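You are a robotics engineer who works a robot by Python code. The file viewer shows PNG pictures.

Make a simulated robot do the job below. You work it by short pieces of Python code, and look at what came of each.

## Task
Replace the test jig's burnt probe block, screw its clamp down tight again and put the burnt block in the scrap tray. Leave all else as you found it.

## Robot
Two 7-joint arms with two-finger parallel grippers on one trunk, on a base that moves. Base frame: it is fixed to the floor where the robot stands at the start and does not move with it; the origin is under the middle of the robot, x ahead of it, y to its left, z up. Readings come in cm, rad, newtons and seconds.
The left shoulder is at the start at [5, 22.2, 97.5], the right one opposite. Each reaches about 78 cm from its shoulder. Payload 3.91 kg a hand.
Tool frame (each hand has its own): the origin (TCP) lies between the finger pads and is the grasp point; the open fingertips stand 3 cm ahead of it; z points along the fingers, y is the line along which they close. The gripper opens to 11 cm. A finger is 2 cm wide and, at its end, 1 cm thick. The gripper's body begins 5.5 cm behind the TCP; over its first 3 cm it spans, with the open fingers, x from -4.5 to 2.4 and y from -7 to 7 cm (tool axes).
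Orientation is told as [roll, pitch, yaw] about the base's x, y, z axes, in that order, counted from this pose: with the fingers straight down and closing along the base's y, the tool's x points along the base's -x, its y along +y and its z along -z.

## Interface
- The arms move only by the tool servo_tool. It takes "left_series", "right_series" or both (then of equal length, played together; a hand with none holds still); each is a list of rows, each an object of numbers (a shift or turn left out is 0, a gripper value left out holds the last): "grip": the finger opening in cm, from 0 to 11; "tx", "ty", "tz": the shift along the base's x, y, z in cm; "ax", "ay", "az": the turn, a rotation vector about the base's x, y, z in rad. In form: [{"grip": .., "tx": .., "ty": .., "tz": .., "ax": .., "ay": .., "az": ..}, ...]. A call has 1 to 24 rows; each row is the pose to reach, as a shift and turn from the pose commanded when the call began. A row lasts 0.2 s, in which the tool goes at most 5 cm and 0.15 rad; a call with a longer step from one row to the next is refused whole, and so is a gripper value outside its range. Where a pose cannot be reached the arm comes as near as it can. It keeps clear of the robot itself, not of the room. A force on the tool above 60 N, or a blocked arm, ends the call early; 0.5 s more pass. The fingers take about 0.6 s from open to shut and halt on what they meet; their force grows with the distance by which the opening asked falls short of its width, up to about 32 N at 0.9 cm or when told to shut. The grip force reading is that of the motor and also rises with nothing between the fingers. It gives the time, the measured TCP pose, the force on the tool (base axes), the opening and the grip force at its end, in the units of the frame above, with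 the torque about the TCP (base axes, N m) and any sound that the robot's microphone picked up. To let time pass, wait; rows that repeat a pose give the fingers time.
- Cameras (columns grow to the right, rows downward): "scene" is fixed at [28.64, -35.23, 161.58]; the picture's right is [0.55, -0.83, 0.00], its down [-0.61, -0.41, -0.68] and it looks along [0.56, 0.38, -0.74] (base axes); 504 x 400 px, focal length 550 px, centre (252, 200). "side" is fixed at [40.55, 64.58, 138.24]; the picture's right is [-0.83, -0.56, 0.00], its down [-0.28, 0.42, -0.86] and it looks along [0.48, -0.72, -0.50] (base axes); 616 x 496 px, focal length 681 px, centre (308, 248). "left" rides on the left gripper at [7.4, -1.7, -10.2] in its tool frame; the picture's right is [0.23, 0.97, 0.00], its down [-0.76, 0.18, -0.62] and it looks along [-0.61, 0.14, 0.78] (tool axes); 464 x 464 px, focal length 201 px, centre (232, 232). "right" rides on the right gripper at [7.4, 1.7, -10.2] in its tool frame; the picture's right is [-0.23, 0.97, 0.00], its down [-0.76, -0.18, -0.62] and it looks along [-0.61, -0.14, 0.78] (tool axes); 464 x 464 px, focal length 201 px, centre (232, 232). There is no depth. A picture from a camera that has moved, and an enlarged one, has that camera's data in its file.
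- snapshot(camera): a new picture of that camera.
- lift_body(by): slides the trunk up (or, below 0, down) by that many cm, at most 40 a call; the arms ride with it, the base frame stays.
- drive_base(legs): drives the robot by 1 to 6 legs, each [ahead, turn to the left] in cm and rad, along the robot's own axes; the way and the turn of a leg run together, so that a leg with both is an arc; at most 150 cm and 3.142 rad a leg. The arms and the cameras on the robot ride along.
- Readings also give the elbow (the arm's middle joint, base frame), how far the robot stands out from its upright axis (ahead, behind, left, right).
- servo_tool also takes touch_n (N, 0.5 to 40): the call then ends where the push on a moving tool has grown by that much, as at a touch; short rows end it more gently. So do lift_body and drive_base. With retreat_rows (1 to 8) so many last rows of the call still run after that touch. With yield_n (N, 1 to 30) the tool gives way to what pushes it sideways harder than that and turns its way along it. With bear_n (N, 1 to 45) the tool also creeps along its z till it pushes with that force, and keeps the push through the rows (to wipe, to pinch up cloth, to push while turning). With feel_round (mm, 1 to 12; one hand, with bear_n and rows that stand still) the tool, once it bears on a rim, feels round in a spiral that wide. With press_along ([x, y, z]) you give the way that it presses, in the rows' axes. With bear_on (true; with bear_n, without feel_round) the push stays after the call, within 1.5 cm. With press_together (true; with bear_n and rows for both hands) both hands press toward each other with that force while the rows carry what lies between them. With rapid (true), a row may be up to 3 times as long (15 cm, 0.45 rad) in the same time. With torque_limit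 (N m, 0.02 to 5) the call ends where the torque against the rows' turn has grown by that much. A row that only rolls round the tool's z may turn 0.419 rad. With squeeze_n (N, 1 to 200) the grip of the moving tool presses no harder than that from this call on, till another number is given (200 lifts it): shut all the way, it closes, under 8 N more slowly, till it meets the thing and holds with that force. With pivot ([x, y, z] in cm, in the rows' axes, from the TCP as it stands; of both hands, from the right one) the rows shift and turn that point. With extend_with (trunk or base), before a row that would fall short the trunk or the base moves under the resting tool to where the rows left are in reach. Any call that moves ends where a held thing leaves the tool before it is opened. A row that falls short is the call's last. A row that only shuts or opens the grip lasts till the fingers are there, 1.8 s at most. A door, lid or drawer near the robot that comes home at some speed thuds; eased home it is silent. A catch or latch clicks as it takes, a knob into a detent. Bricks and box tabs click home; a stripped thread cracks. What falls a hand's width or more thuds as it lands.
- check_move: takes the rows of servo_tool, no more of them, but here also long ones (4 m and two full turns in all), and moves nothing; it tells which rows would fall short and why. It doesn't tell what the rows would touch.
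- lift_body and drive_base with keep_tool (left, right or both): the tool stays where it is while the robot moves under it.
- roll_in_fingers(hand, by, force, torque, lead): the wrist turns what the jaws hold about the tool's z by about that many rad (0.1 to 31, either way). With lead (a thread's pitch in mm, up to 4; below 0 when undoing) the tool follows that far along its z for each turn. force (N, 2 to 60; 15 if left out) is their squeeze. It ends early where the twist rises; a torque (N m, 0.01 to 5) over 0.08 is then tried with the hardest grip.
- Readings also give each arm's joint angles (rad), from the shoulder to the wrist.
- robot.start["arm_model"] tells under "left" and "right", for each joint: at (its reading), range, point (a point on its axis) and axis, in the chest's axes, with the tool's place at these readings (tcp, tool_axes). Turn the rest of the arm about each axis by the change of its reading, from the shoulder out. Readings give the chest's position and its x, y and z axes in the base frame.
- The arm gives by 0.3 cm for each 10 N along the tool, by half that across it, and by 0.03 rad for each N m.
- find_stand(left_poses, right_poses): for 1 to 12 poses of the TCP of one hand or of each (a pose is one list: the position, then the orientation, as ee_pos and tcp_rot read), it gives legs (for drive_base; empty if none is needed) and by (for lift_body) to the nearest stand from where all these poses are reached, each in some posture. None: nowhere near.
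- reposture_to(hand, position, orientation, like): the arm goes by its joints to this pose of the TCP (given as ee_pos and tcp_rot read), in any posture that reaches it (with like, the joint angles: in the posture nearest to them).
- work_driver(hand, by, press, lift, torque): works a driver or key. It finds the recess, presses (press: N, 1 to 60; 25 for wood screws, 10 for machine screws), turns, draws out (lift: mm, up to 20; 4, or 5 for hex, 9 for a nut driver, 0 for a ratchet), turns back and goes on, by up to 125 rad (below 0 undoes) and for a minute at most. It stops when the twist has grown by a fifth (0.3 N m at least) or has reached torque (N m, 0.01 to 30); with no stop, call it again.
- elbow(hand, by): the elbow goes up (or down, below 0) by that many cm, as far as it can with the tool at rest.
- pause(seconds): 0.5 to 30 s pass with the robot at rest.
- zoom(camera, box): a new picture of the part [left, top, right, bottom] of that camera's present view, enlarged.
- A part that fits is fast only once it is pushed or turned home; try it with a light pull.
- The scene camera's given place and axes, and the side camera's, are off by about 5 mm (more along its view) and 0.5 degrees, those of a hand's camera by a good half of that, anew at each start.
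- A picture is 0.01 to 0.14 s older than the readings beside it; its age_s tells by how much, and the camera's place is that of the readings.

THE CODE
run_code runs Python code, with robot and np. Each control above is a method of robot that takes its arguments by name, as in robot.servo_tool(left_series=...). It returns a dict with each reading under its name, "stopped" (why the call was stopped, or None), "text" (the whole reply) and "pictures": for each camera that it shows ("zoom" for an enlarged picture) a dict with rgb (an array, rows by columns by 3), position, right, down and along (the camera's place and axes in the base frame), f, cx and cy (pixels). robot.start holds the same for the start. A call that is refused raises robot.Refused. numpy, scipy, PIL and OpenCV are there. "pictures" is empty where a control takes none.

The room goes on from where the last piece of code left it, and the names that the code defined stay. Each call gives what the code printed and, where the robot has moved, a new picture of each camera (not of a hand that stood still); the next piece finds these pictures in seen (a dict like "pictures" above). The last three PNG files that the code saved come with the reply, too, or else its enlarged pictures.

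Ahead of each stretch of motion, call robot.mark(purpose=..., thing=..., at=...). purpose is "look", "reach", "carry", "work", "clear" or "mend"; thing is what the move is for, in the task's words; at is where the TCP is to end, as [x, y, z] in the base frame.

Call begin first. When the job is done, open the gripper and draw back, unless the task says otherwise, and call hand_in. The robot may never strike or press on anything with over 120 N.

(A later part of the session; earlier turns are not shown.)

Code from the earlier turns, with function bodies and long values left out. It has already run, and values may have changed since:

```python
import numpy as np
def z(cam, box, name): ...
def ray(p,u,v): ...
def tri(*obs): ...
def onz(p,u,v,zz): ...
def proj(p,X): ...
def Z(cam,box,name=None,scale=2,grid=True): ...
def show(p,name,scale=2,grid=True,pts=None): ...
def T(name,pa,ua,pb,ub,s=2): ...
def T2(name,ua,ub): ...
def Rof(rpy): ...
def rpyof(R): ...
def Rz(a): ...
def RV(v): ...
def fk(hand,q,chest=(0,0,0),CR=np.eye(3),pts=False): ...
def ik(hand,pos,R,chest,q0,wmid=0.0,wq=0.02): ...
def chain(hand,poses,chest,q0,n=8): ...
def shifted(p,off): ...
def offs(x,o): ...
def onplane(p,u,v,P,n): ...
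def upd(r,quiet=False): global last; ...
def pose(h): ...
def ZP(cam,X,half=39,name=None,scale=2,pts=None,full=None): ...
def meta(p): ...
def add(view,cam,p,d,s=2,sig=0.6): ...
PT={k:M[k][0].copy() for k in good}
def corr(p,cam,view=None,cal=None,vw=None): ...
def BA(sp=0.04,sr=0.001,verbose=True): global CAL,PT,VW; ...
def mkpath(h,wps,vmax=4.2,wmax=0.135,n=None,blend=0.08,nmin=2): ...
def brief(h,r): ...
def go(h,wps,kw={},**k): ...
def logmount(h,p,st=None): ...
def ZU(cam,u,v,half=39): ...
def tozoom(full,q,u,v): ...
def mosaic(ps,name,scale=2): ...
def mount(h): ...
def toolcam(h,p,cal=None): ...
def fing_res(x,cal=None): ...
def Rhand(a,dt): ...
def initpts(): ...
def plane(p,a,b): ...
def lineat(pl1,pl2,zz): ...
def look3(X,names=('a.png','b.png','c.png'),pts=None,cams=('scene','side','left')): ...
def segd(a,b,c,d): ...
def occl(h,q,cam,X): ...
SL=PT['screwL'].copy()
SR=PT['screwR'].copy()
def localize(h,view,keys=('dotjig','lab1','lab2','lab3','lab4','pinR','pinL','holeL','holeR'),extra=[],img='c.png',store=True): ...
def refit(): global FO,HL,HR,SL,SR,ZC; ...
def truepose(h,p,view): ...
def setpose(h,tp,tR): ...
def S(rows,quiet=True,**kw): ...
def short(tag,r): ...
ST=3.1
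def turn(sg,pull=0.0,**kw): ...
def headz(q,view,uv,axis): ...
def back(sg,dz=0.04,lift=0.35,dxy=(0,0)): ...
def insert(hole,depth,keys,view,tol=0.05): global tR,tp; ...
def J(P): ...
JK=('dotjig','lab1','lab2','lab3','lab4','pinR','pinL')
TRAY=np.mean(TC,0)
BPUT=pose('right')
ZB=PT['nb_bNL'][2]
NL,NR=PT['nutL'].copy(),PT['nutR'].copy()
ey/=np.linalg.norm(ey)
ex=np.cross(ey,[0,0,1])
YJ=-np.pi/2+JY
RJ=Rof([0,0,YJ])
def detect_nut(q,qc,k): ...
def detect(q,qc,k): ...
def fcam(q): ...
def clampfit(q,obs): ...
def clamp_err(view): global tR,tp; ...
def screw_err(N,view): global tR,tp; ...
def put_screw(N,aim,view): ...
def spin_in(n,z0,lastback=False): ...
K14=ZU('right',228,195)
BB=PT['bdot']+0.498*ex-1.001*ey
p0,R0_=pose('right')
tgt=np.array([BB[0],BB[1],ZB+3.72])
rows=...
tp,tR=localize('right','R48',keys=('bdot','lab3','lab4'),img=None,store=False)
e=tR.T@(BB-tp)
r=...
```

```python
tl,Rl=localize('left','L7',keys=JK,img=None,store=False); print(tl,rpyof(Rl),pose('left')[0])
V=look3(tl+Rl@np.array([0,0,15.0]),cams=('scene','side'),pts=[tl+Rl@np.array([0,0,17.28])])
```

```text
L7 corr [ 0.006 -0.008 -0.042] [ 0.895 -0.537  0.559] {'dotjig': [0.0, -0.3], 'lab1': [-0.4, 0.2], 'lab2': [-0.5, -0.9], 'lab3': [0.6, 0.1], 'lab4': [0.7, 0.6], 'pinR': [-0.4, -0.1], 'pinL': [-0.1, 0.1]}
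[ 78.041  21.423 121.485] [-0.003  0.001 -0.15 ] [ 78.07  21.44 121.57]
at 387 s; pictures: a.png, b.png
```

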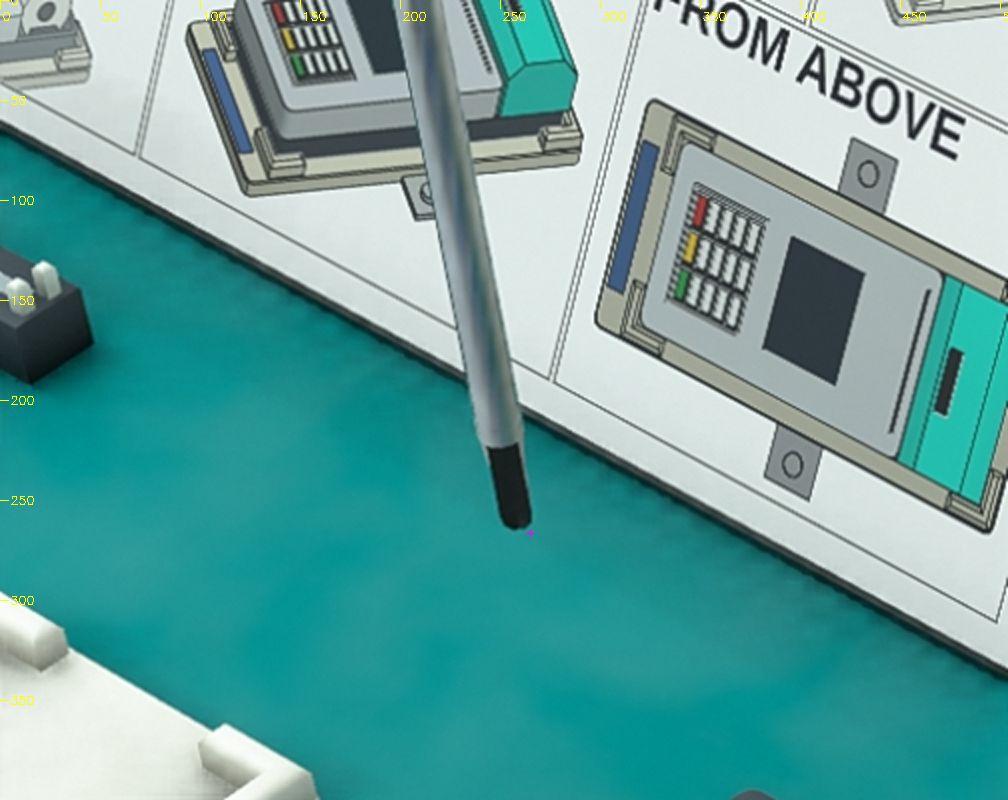

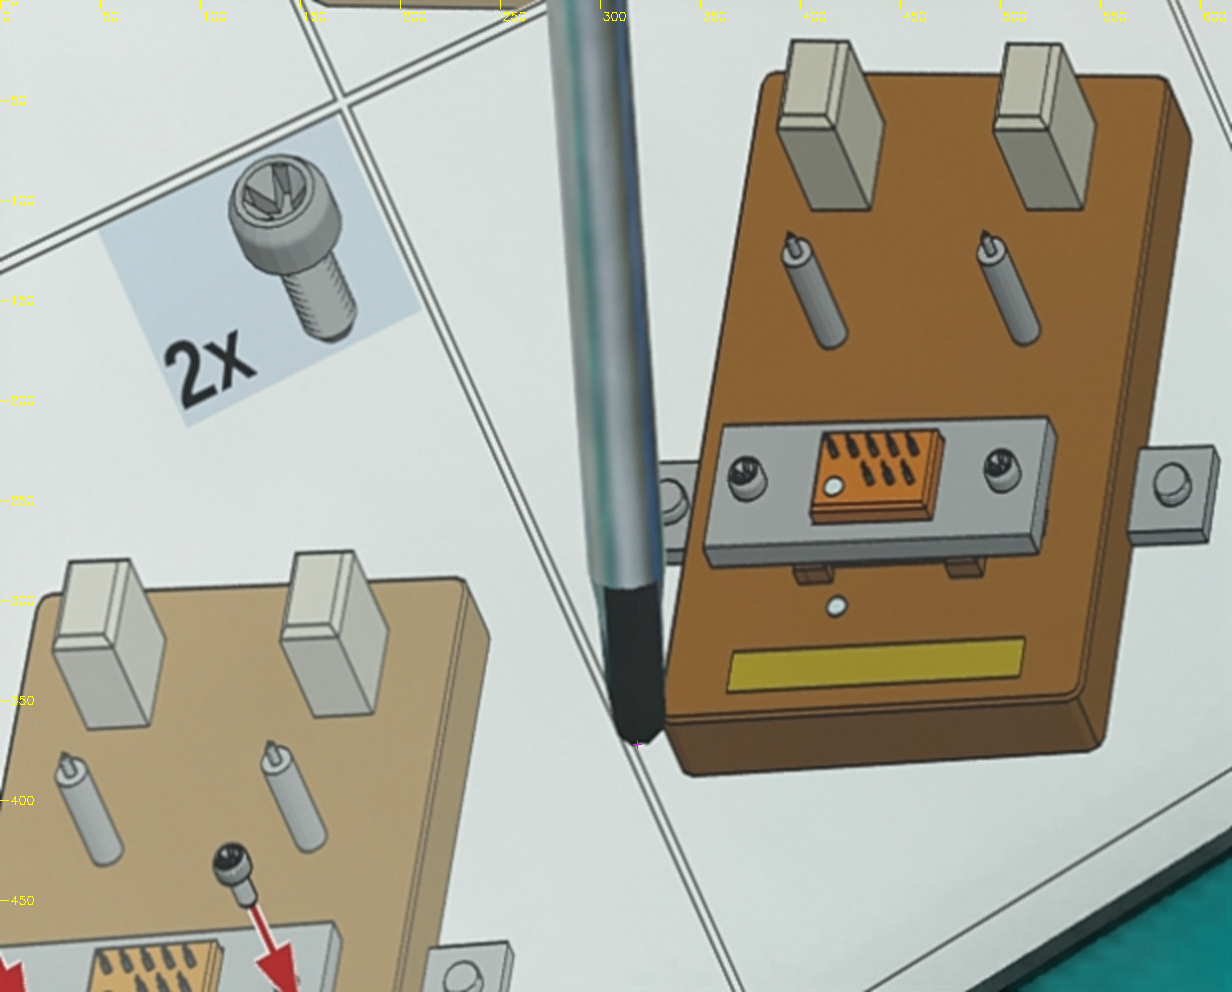

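```python
t,e=tri((corr(V[0],'scene'),518/2,529/2),(corr(V[1],'side'),640/2,744/2)); TIP=Rl.T@(t-tl); print(TIP,e)
RL=Rof([0,0,-0.156]); tgtL=SL+[0,0,0.11+0.75]-RL@TIP
setpose('left',tl,Rl); pr,Rr=pose('right'); WAIT=np.array([TRAY[0],TRAY[1],93.0])
rr=mkpath('right',[(pr+[0,0,5],Rr,None),(WAIT,RJ,None)],n=9)
rl=mkpath('left',[(tgtL+[0,0,4],RL,None),(tgtL,RL,None)],n=11)
rr=rr+[rr[-1]]*4; rl=[{'tx':0.0}]*2+rl
robot.mark(purpose='reach',thing='left clamp screw',at=tgtL.tolist())
r=upd(robot.servo_tool(right_series=rr,left_series=rl),True); brief('right',r); brief('left',r)
tl,Rl=localize('left','L8',keys=JK,img=None,store=False); print('tip',tl+Rl@TIP-SL)
V=look3(SL,cams=('scene','side'),pts=[SL+[0,0,0.11],tl+Rl@TIP])
```

```text
[ 0.119  0.079 17.194] [0.004, 0.004]
right pos [70.02, -26.24, 93.03] rot [0.0, 0.003, -1.639] F [-0.2, -0.4, -0.3] T [0.03, 0.02, -0.03] gap 2.11 gf 18.4 q [1.473, 1.089, -1.443, 2.007, -1.593, 1.625, -0.592] | stopped: None t 389.8
   >> left joints allow a turn about the tool's z of: [4.189, -2.443]
   >> right joints allow a turn about the tool's z of: [3.491, -2.269]
left pos [72.31, 4.31, 101.44] rot [0.002, 0.001, -0.159] F [1.3, 0.1, -0.7] T [0.03, -0.03, 0.04] gap 2.87 gf 31.9 q [2.066, 0.349, -1.899, 1.688, 2.023, -1.391, 1.065] | stopped: None t 389.8
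   >> left joints allow a turn about the tool's z of: [4.189, -2.443]
   >> right joints allow a turn about the tool's z of: [3.491, -2.269]
L8 corr [ 0.026 -0.005  0.015] [-0.124 -0.796  0.275] {'dotjig': [0.1, -0.2], 'lab1': [-0.2, 0.1], 'lab2': [-0.2, -0.7], 'lab3': [0.3, -0.2], 'lab4': [0.4, 0.3], 'pinR': [-0.5, 0.8]}
tip [-0.065  0.089  0.856]
at 390 s; pictures: scene, right, left, side, a.png, b.png
```

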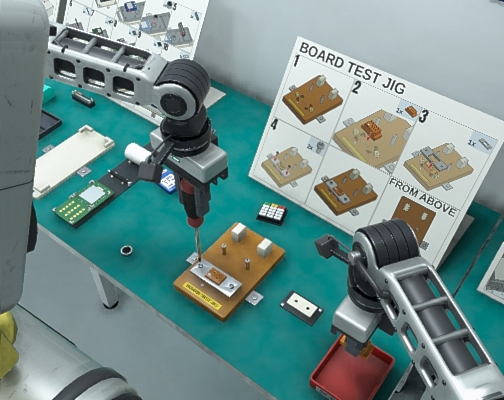

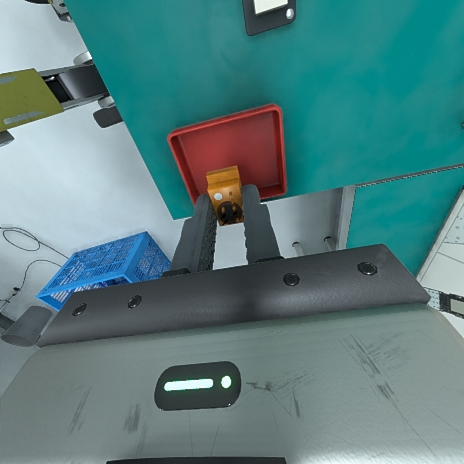

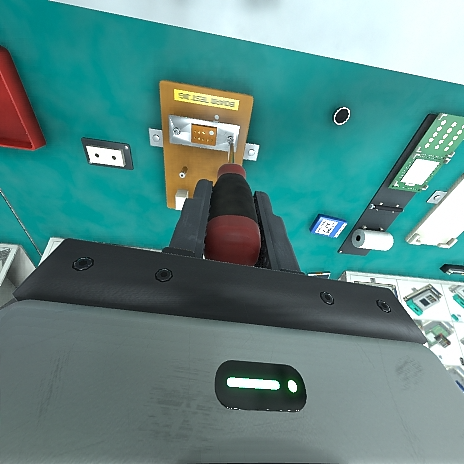

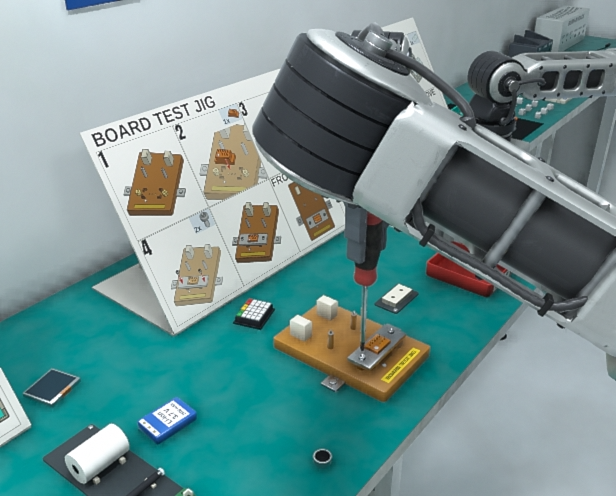

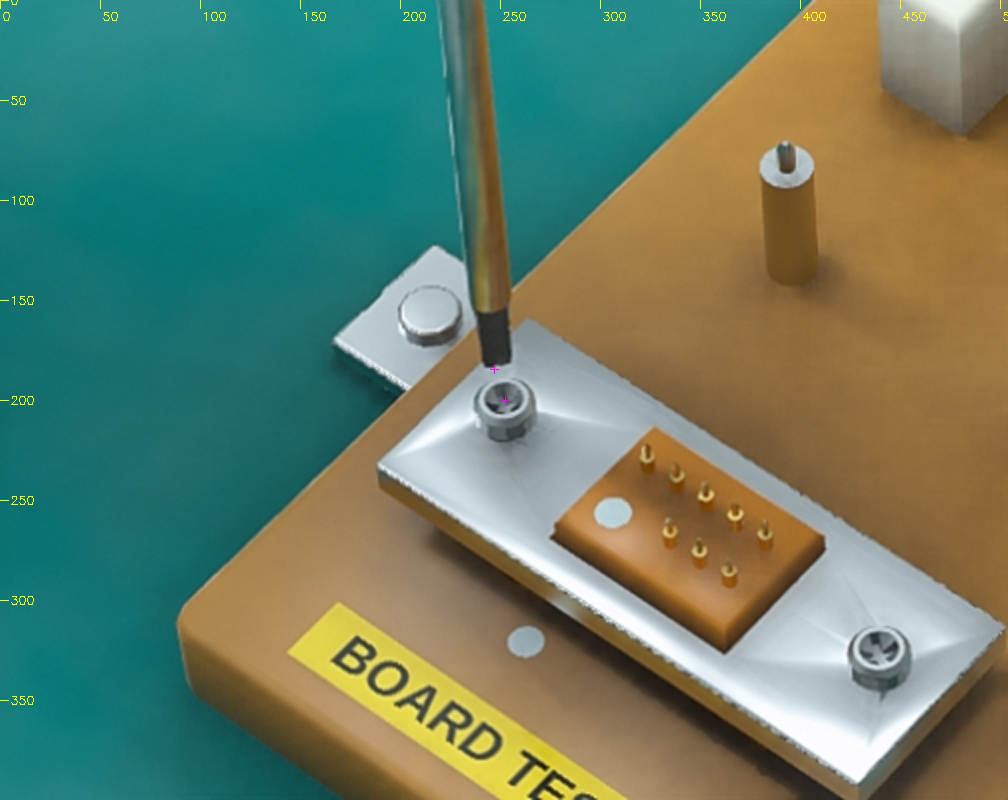

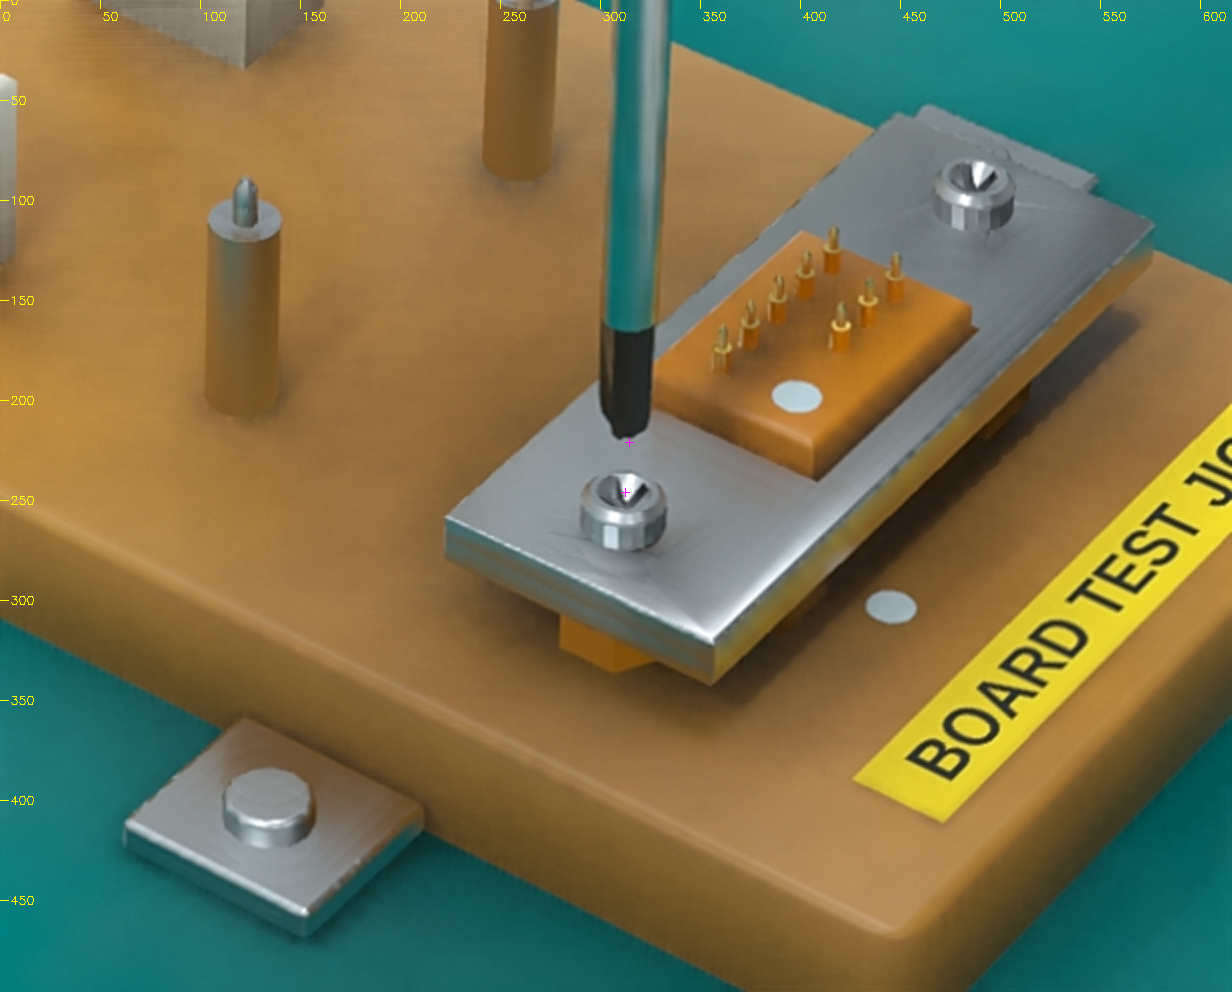

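```python
t,e=tri((corr(V[0],'scene'),498/2,367/2),(corr(V[1],'side'),625/2,439/2)); TIP=Rl.T@(t-tl); print(t-SL,TIP,e)
robot.mark(purpose='work',thing='left clamp screw',at=(tgtL-[0,0,1.1]).tolist())
r=upd(robot.work_driver(hand='left',by=20,press=12,lift=4,torque=0.6),True); brief('left',r)
V=look3(SL,pts=[SL])
```

```text
[-0.002  0.065  0.852] [ 0.053  0.064 17.199] [0.002, 0.002]
left pos [72.18, 4.3, 100.31] rot [-0.001, -0.007, -2.503] F [0.3, 0.1, 1.1] T [0.0, 0.03, 0.01] gap 2.87 gf 32.1 q [1.644, 0.387, -1.415, 1.705, 1.669, -1.74, -1.168] | stopped: the twist has grown t 442.7
   >> turned: 10.716
   >> stopped: the twist has grown
at 443 s; pictures: scene, left, side, a.png, b.png, c.png
```

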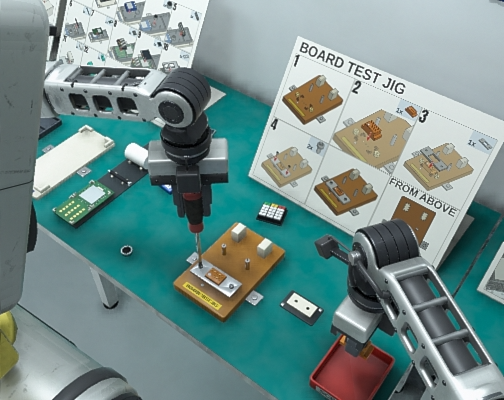

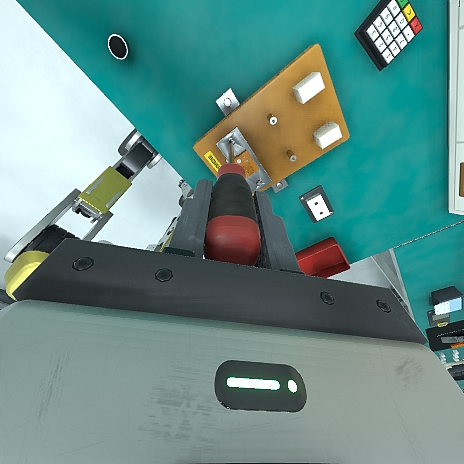

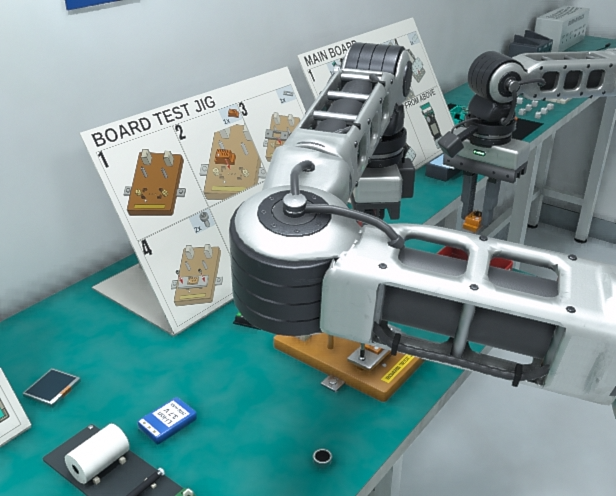

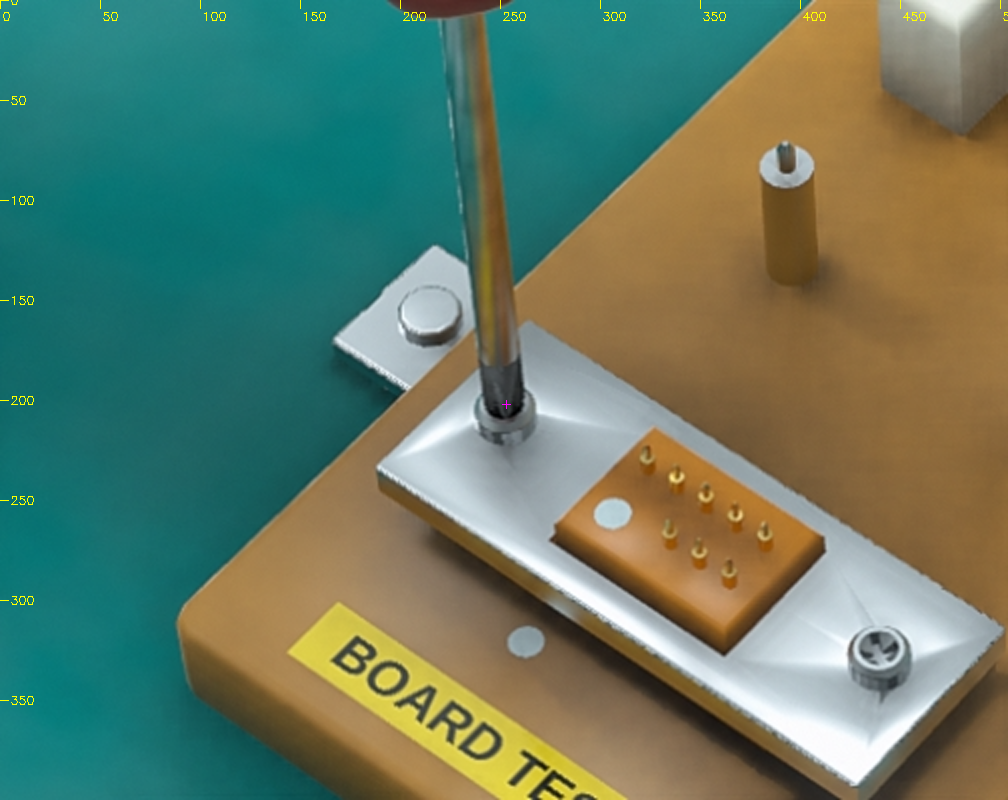

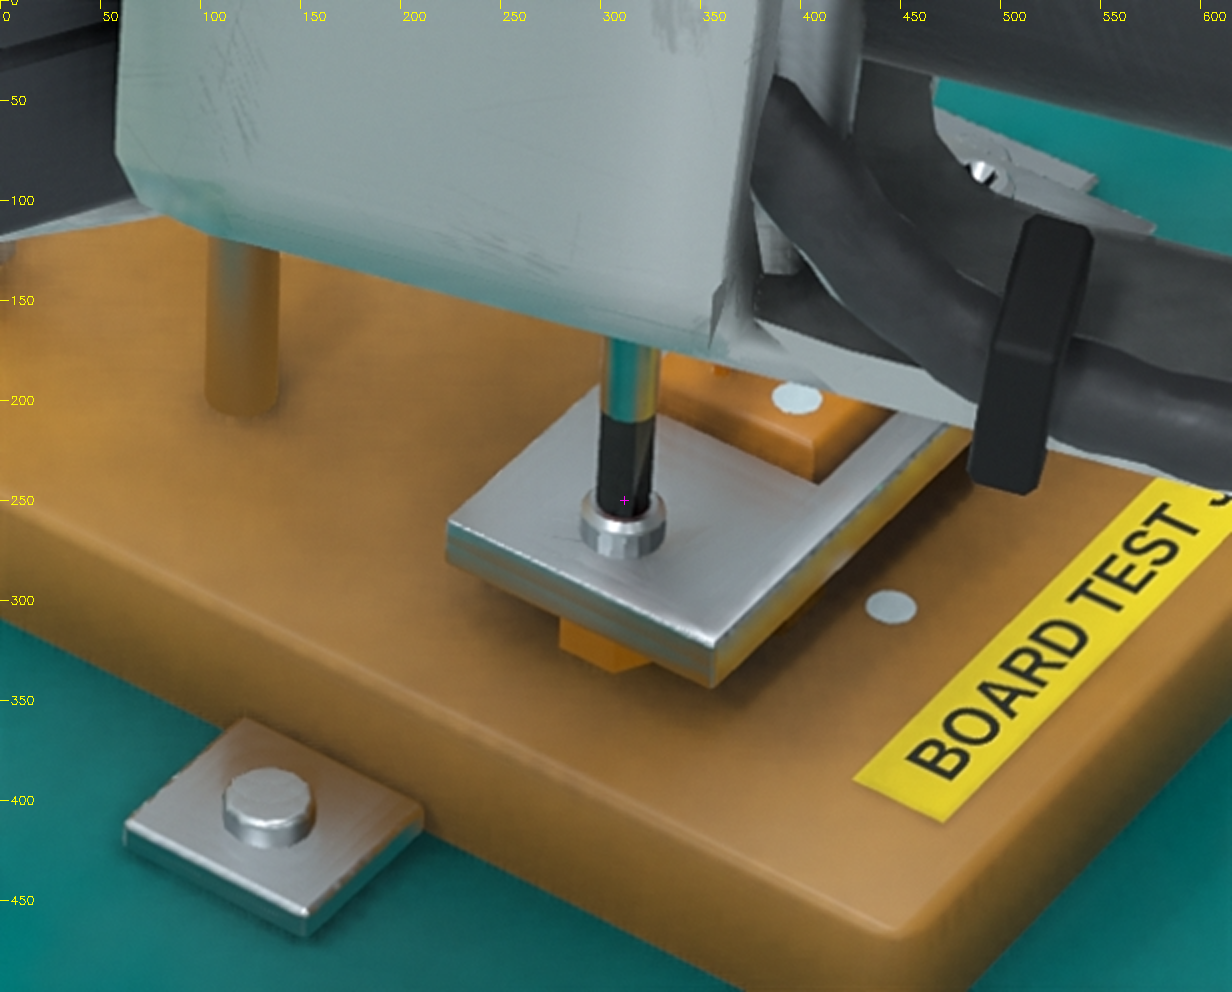

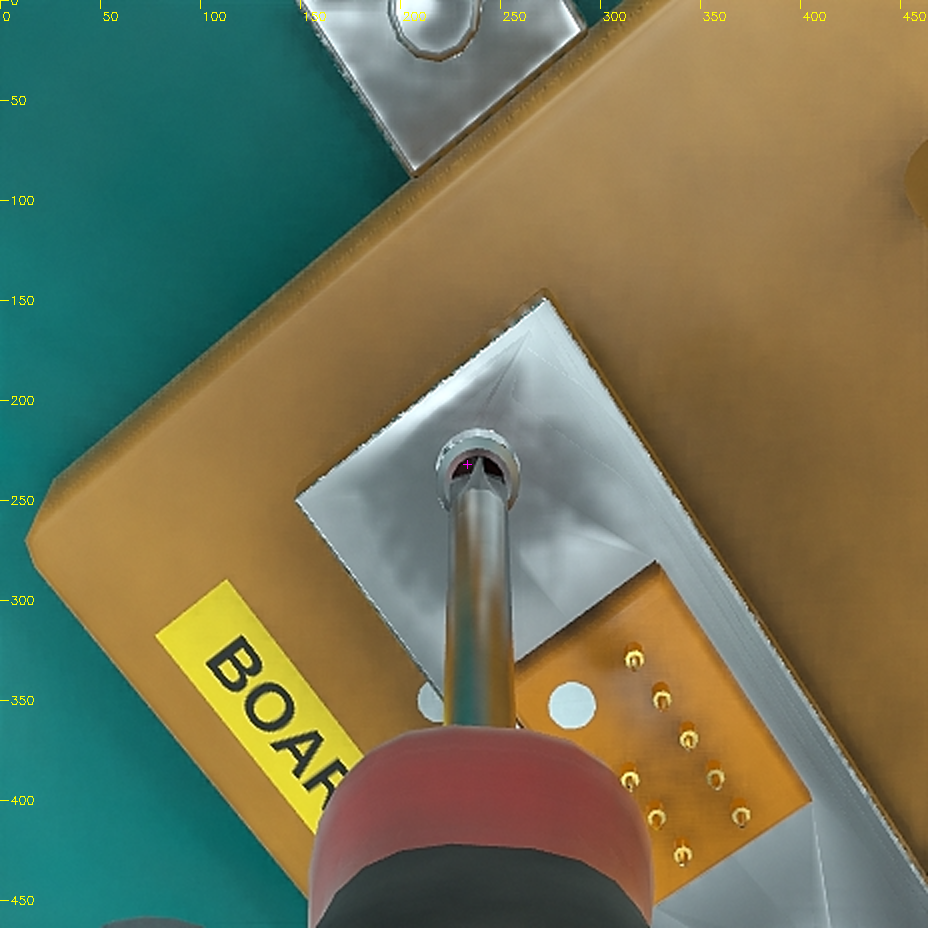

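```python
def SLft(rows,**kw):
    r=upd(robot.servo_tool(left_series=rows,**kw),True)
    print('yaw',r['left_tcp_rot'][2],'z',r['left_ee_pos'][2],'F',r['left_wrist_force'],'T',r['left_torque'],'gap',r['left_finger_gap'],r['stopped'],[l for l in r['text'].split('\n') if 'sound' in l or 'heard' in l],r['clock']); return r
def snug(lim=0.55,step=0.05,n=8):
    r=SLft([{'tz':-0.2},{'tz':-0.42}]); tq=[]
    for i in range(n):
        r=SLft([{'az':-step}]); tq.append(r['left_torque'][2])
        if r['stopped'] or tq[-1]>=lim or (max(tq)>0.25 and tq[-1]<max(tq)-0.08): break
    return tq
print(snug())
```

```text
yaw -2.504 z 100.31 F [-0.4, 0.8, 8.5] T [0.14, 0.14, 0.02] gap 2.87 None [] 443.5
yaw -2.54 z 100.35 F [-1.8, 0.6, 8.7] T [0.06, 0.19, 0.23] gap 2.87 None [] 444.2
yaw -2.579 z 100.31 F [-1.0, 0.4, 7.8] T [0.03, 0.09, 0.6] gap 2.87 None [] 444.8
[0.23, 0.6]
at 445 s; pictures: scene, left, side
```

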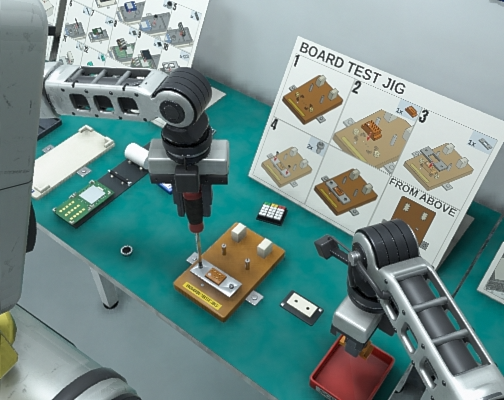

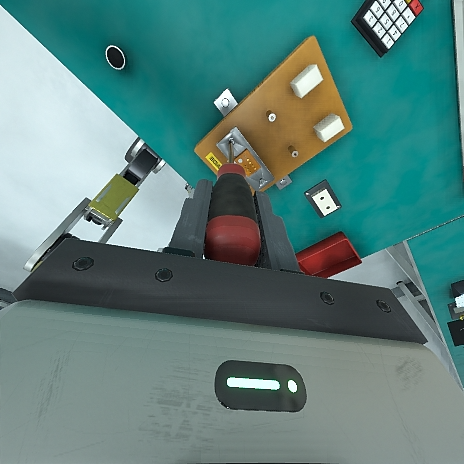

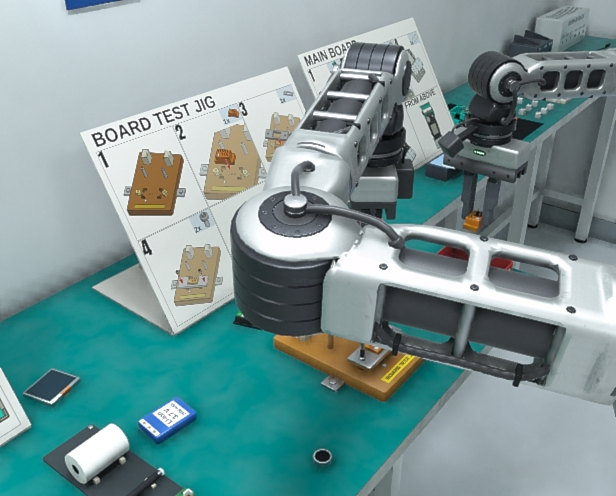

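```python
RL=Rof([0,0,-0.3]); tgtR=SR+[0,0,0.04+0.65]-RL@TIP
robot.mark(purpose='reach',thing='right clamp screw',at=tgtR.tolist())
r=SLft([{'az':0.09,'tz':0.1},{'az':0.1,'tz':0.6},{'az':0.1,'tz':1.6}])
tl,Rl=localize('left','L9',keys=JK,img=None,store=False); setpose('left',tl,Rl)
r=go('left',[(tl+[0,0,1.2],Rz(0.2)@Rl,None),(tgtR+[0,0,1.5],Rz(-0.2)@RL,None),(tgtR,RL,None)],vmax=1.6,wmax=0.145,blend=0.05)
tl,Rl=localize('left','L10',keys=JK,img=None,store=False); print('tip',tl+Rl@TIP-SR)
V=look3(SR,cams=('scene','left'),pts=[SR+[0,0,0.04],tl+Rl@TIP])
```

```text
yaw -2.499 z 101.36 F [0.2, 0.0, -0.8] T [0.03, -0.02, 0.0] gap 2.87 None [] 445.7
L9 corr [-0.013  0.239 -0.023] [ 2.485  0.227 -0.171] {'pinR': [-0.1, 0.1], 'pinL': [-0.2, -0.4]}
left pos [71.72, -2.82, 101.35] rot [0.008, -0.003, -0.301] F [-0.1, 1.1, -0.5] T [-0.02, -0.03, 0.03] gap 2.87 gf 32.1 q [1.756, 0.164, -1.518, 1.543, 1.744, -1.663, 1.093] | stopped: None t 449.7
   >> left joints allow a turn about the tool's z of: [4.014, -1.92]
L10 corr [-0.021  0.037 -0.048] [0.205 0.465 2.19 ] {'dotjig': [0.1, -0.4], 'lab1': [-0.2, -0.4], 'lab2': [-0.3, 0.0], 'lab3': [0.1, 0.1], 'lab4': [0.2, 0.7], 'pinL': [0.4, -0.1]}
tip [0.002 0.018 0.663]
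at 450 s; pictures: scene, left, side, a.png, b.png
```

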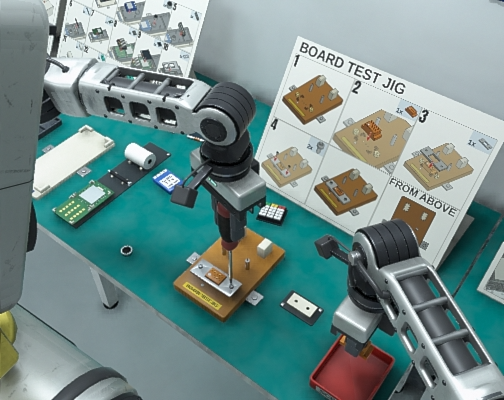

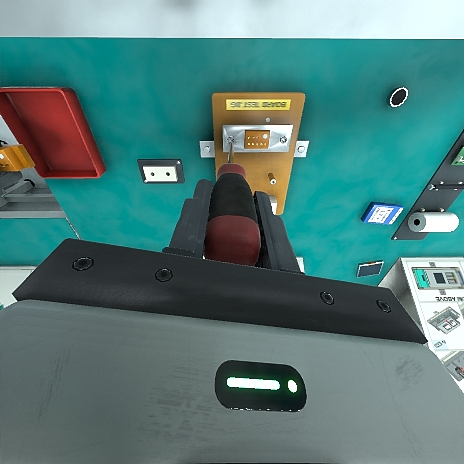

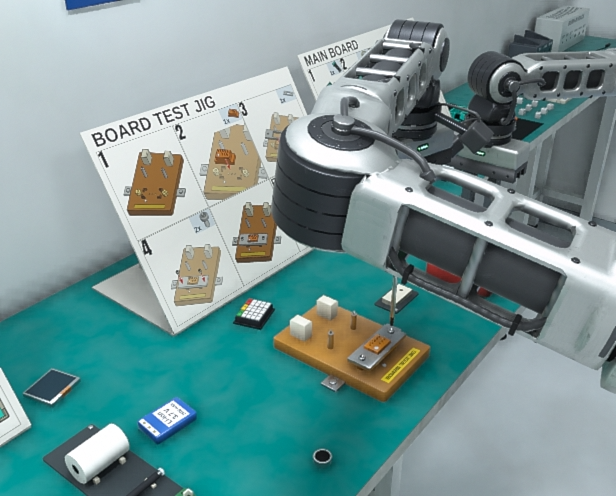

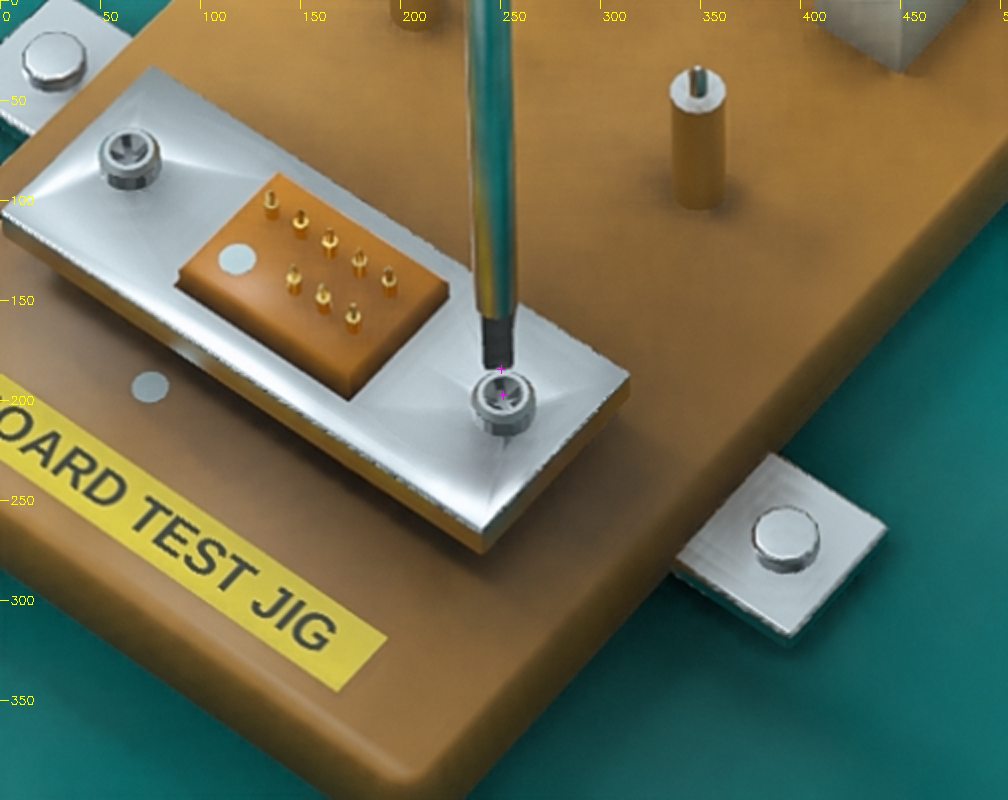

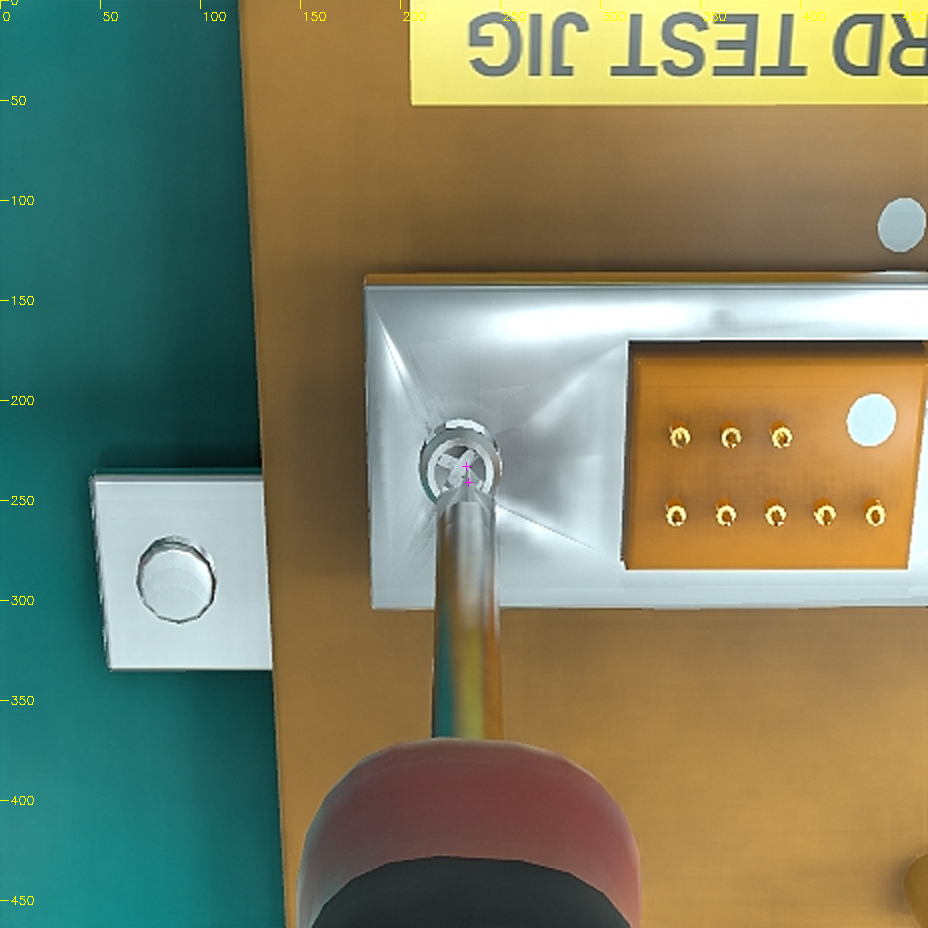

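```python
robot.mark(purpose='work',thing='right clamp screw',at=(tgtR-[0,0,1.0]).tolist())
r=upd(robot.work_driver(hand='left',by=14,press=12,lift=4,torque=0.6),True); brief('left',r)
V=look3(SR,cams=('scene','left'),pts=[SR])
```

```text
left pos [71.54, -2.77, 100.3] rot [0.008, -0.005, -1.371] F [1.2, -0.4, -0.2] T [-0.01, -0.03, 0.03] gap 2.87 gf 32.3 q [1.672, 0.168, -1.449, 1.566, 1.662, -1.707, 0.044] | stopped: the twist has grown t 483.5
   >> turned: 4.66
   >> stopped: the twist has grown
at 483 s; pictures: scene, left, side, a.png, b.png
```

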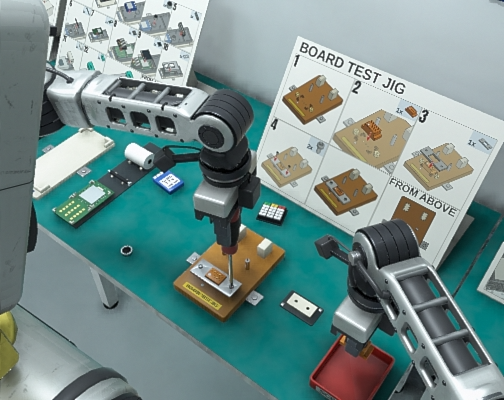

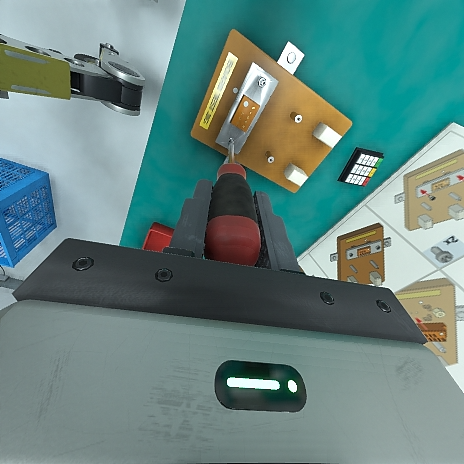

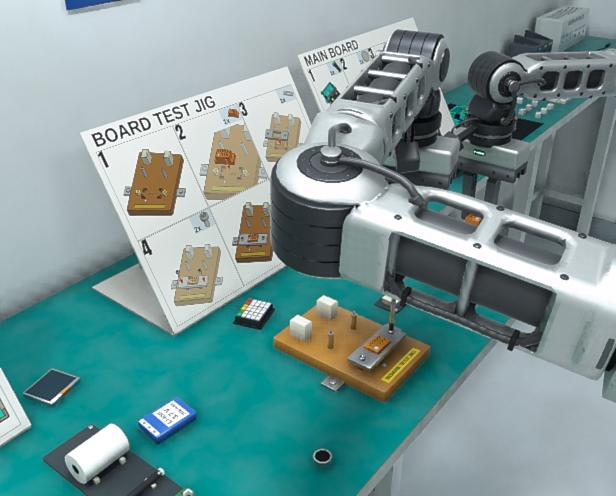

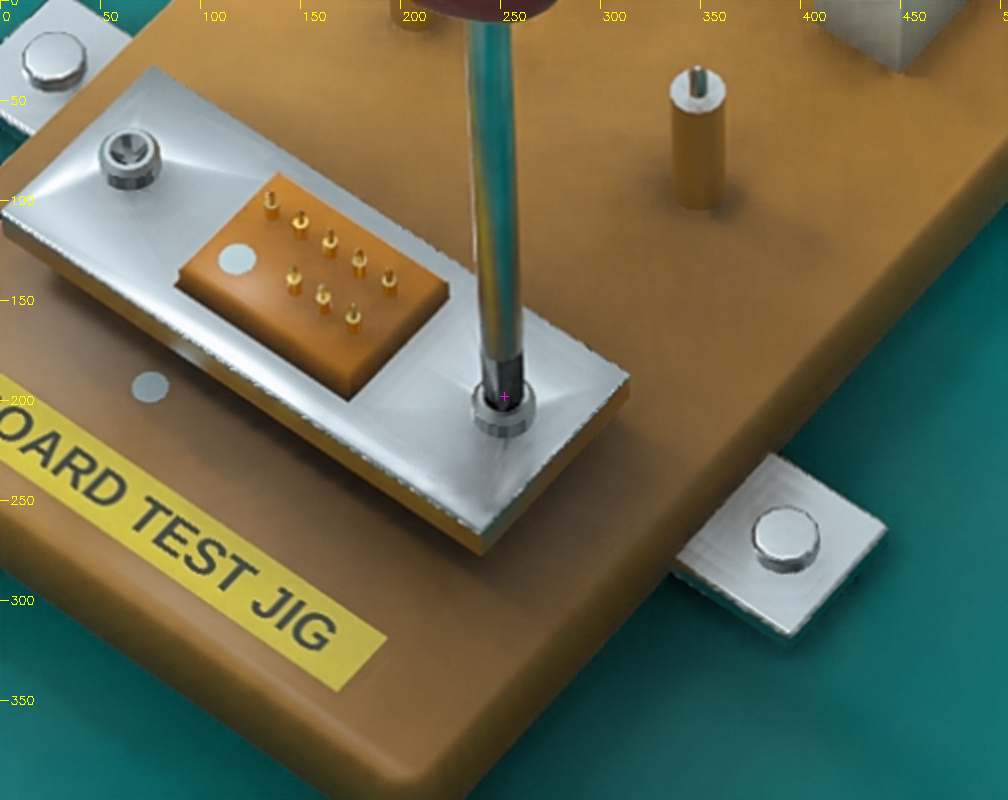

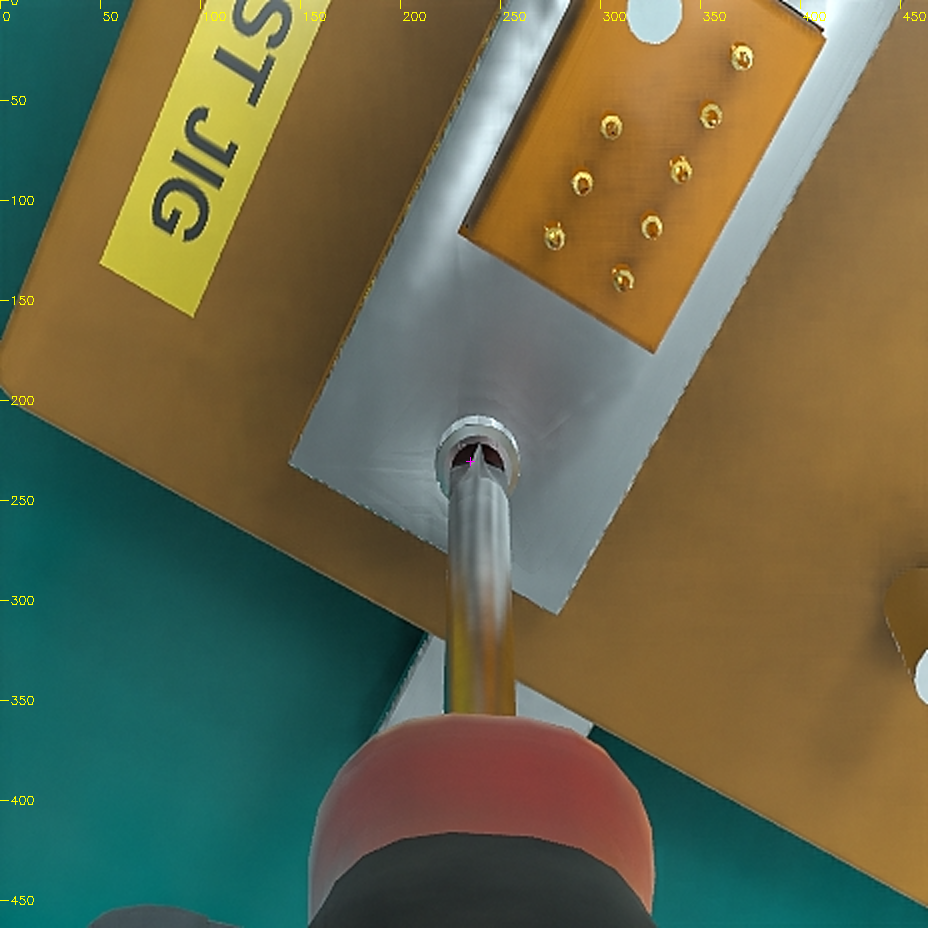

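```python
tq=snug(lim=0.5); print(tq)
```

```text
yaw -1.369 z 100.3 F [-0.1, 0.3, 8.7] T [0.06, 0.09, 0.0] gap 2.87 None [] 484.0
yaw -1.409 z 100.3 F [-1.1, 0.9, 7.8] T [0.1, 0.05, 0.07] gap 2.87 None [] 484.5
yaw -1.44 z 100.3 F [-0.3, 0.4, 7.6] T [0.09, 0.07, 0.67] gap 2.87 None [] 484.9
[0.07, 0.67]
at 485 s; pictures: scene, left, side
```

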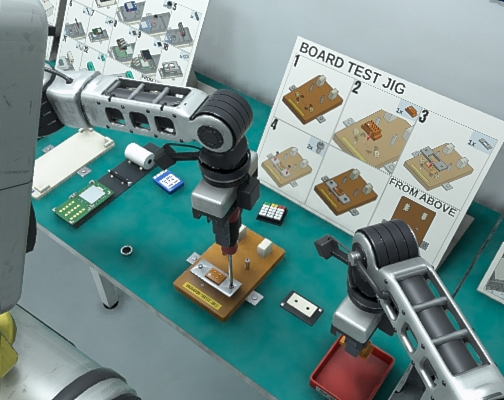

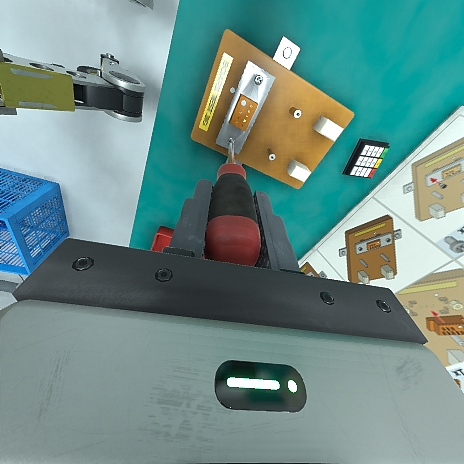

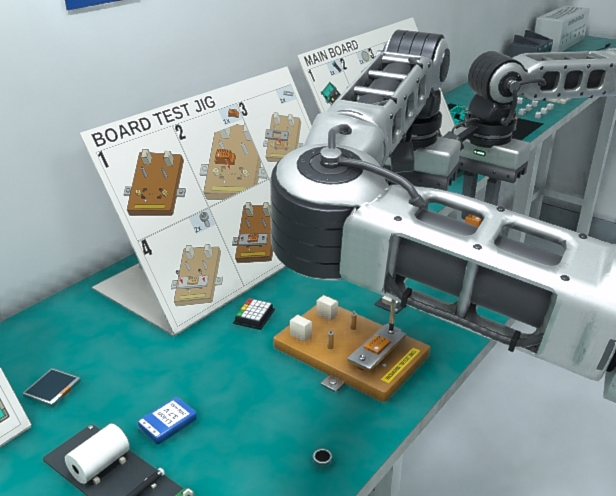

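```python
GL=np.array([71.8,-2.0,106.0]); RL=Rof([0,0,-0.156])
robot.mark(purpose='clear',thing='right clamp screw',at=GL.tolist())
r=SLft([{'az':0.09,'tz':0.1},{'az':0.09,'tz':0.6},{'az':0.09,'tz':1.6}])
pl,Rl=pose('left'); put=np.array([TRAY[0],TRAY[1],84.1])
robot.mark(purpose='carry',thing='burnt probe block',at=put.tolist())
rl=mkpath('left',[(GL,RL,None)],n=11); rr=mkpath('right',[(put+[0,0,0.6],RJ,None)],n=11)
r=upd(robot.servo_tool(right_series=rr,left_series=rl),True); brief('right',r); brief('left',r)
r=S([{'tz':-0.25*k} for k in range(1,5)],touch_n=3); short('down',r)
K=ZU('right',228,180,90); show(K,'a.png',1.5)
```

```text
yaw -1.375 z 101.49 F [-0.5, -0.5, -1.6] T [-0.02, -0.01, 0.01] gap 2.87 None [] 485.8
right pos [69.99, -26.21, 84.73] rot [0.005, -0.003, -1.642] F [0.6, -1.0, -0.4] T [0.03, -0.01, -0.03] gap 2.11 gf 18.1 q [1.306, 1.07, -1.529, 1.965, -1.768, 1.443, -0.599] | stopped: None t 488.4
   >> left joints allow a turn about the tool's z of: [4.189, -2.269]
   >> right joints allow a turn about the tool's z of: [3.665, -2.269]
left pos [71.95, -2.06, 105.88] rot [-0.003, 0.003, -0.159] F [-0.9, -0.2, -1.1] T [0.03, -0.06, 0.0] gap 2.87 gf 32.5 q [1.806, 0.169, -1.435, 1.489, 1.796, -1.759, 1.203] | stopped: None t 488.4
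   >> left joints allow a turn about the tool's z of: [4.189, -2.269]
   >> right joints allow a turn about the tool's z of: [3.665, -2.269]
right pos [70.11, -26.39, 84.29] rot [0.007, -0.003, -1.642] F [0.3, -0.2, 1.1] T [-0.01, 0.0, 0.01] gap 2.11 gf 18.5 q [1.297, 1.068, -1.531, 1.96, -1.775, 1.436, -0.6] | stopped: stopped in row 4 (right hand): the force on the tool changed by as much as was asked; the commanded pose now lies on the row's line, as far along as the tool got t 489.6
   >> right joints allow a turn about the tool's z of: [3.665, -2.269]
   >> stopped in row 4 (right hand): the force on the tool changed by as much as was asked; the commanded pose now lies on the row's line, as far along as the tool got
down p [70.11, -26.39, 84.29] yaw -0.00 F [0.3, -0.2, 1.1] T [-0.01, 0.0, 0.01] gap 2.11 gf 18.5 t 489.6
at 490 s; pictures: scene, right, left, side, a.png
```

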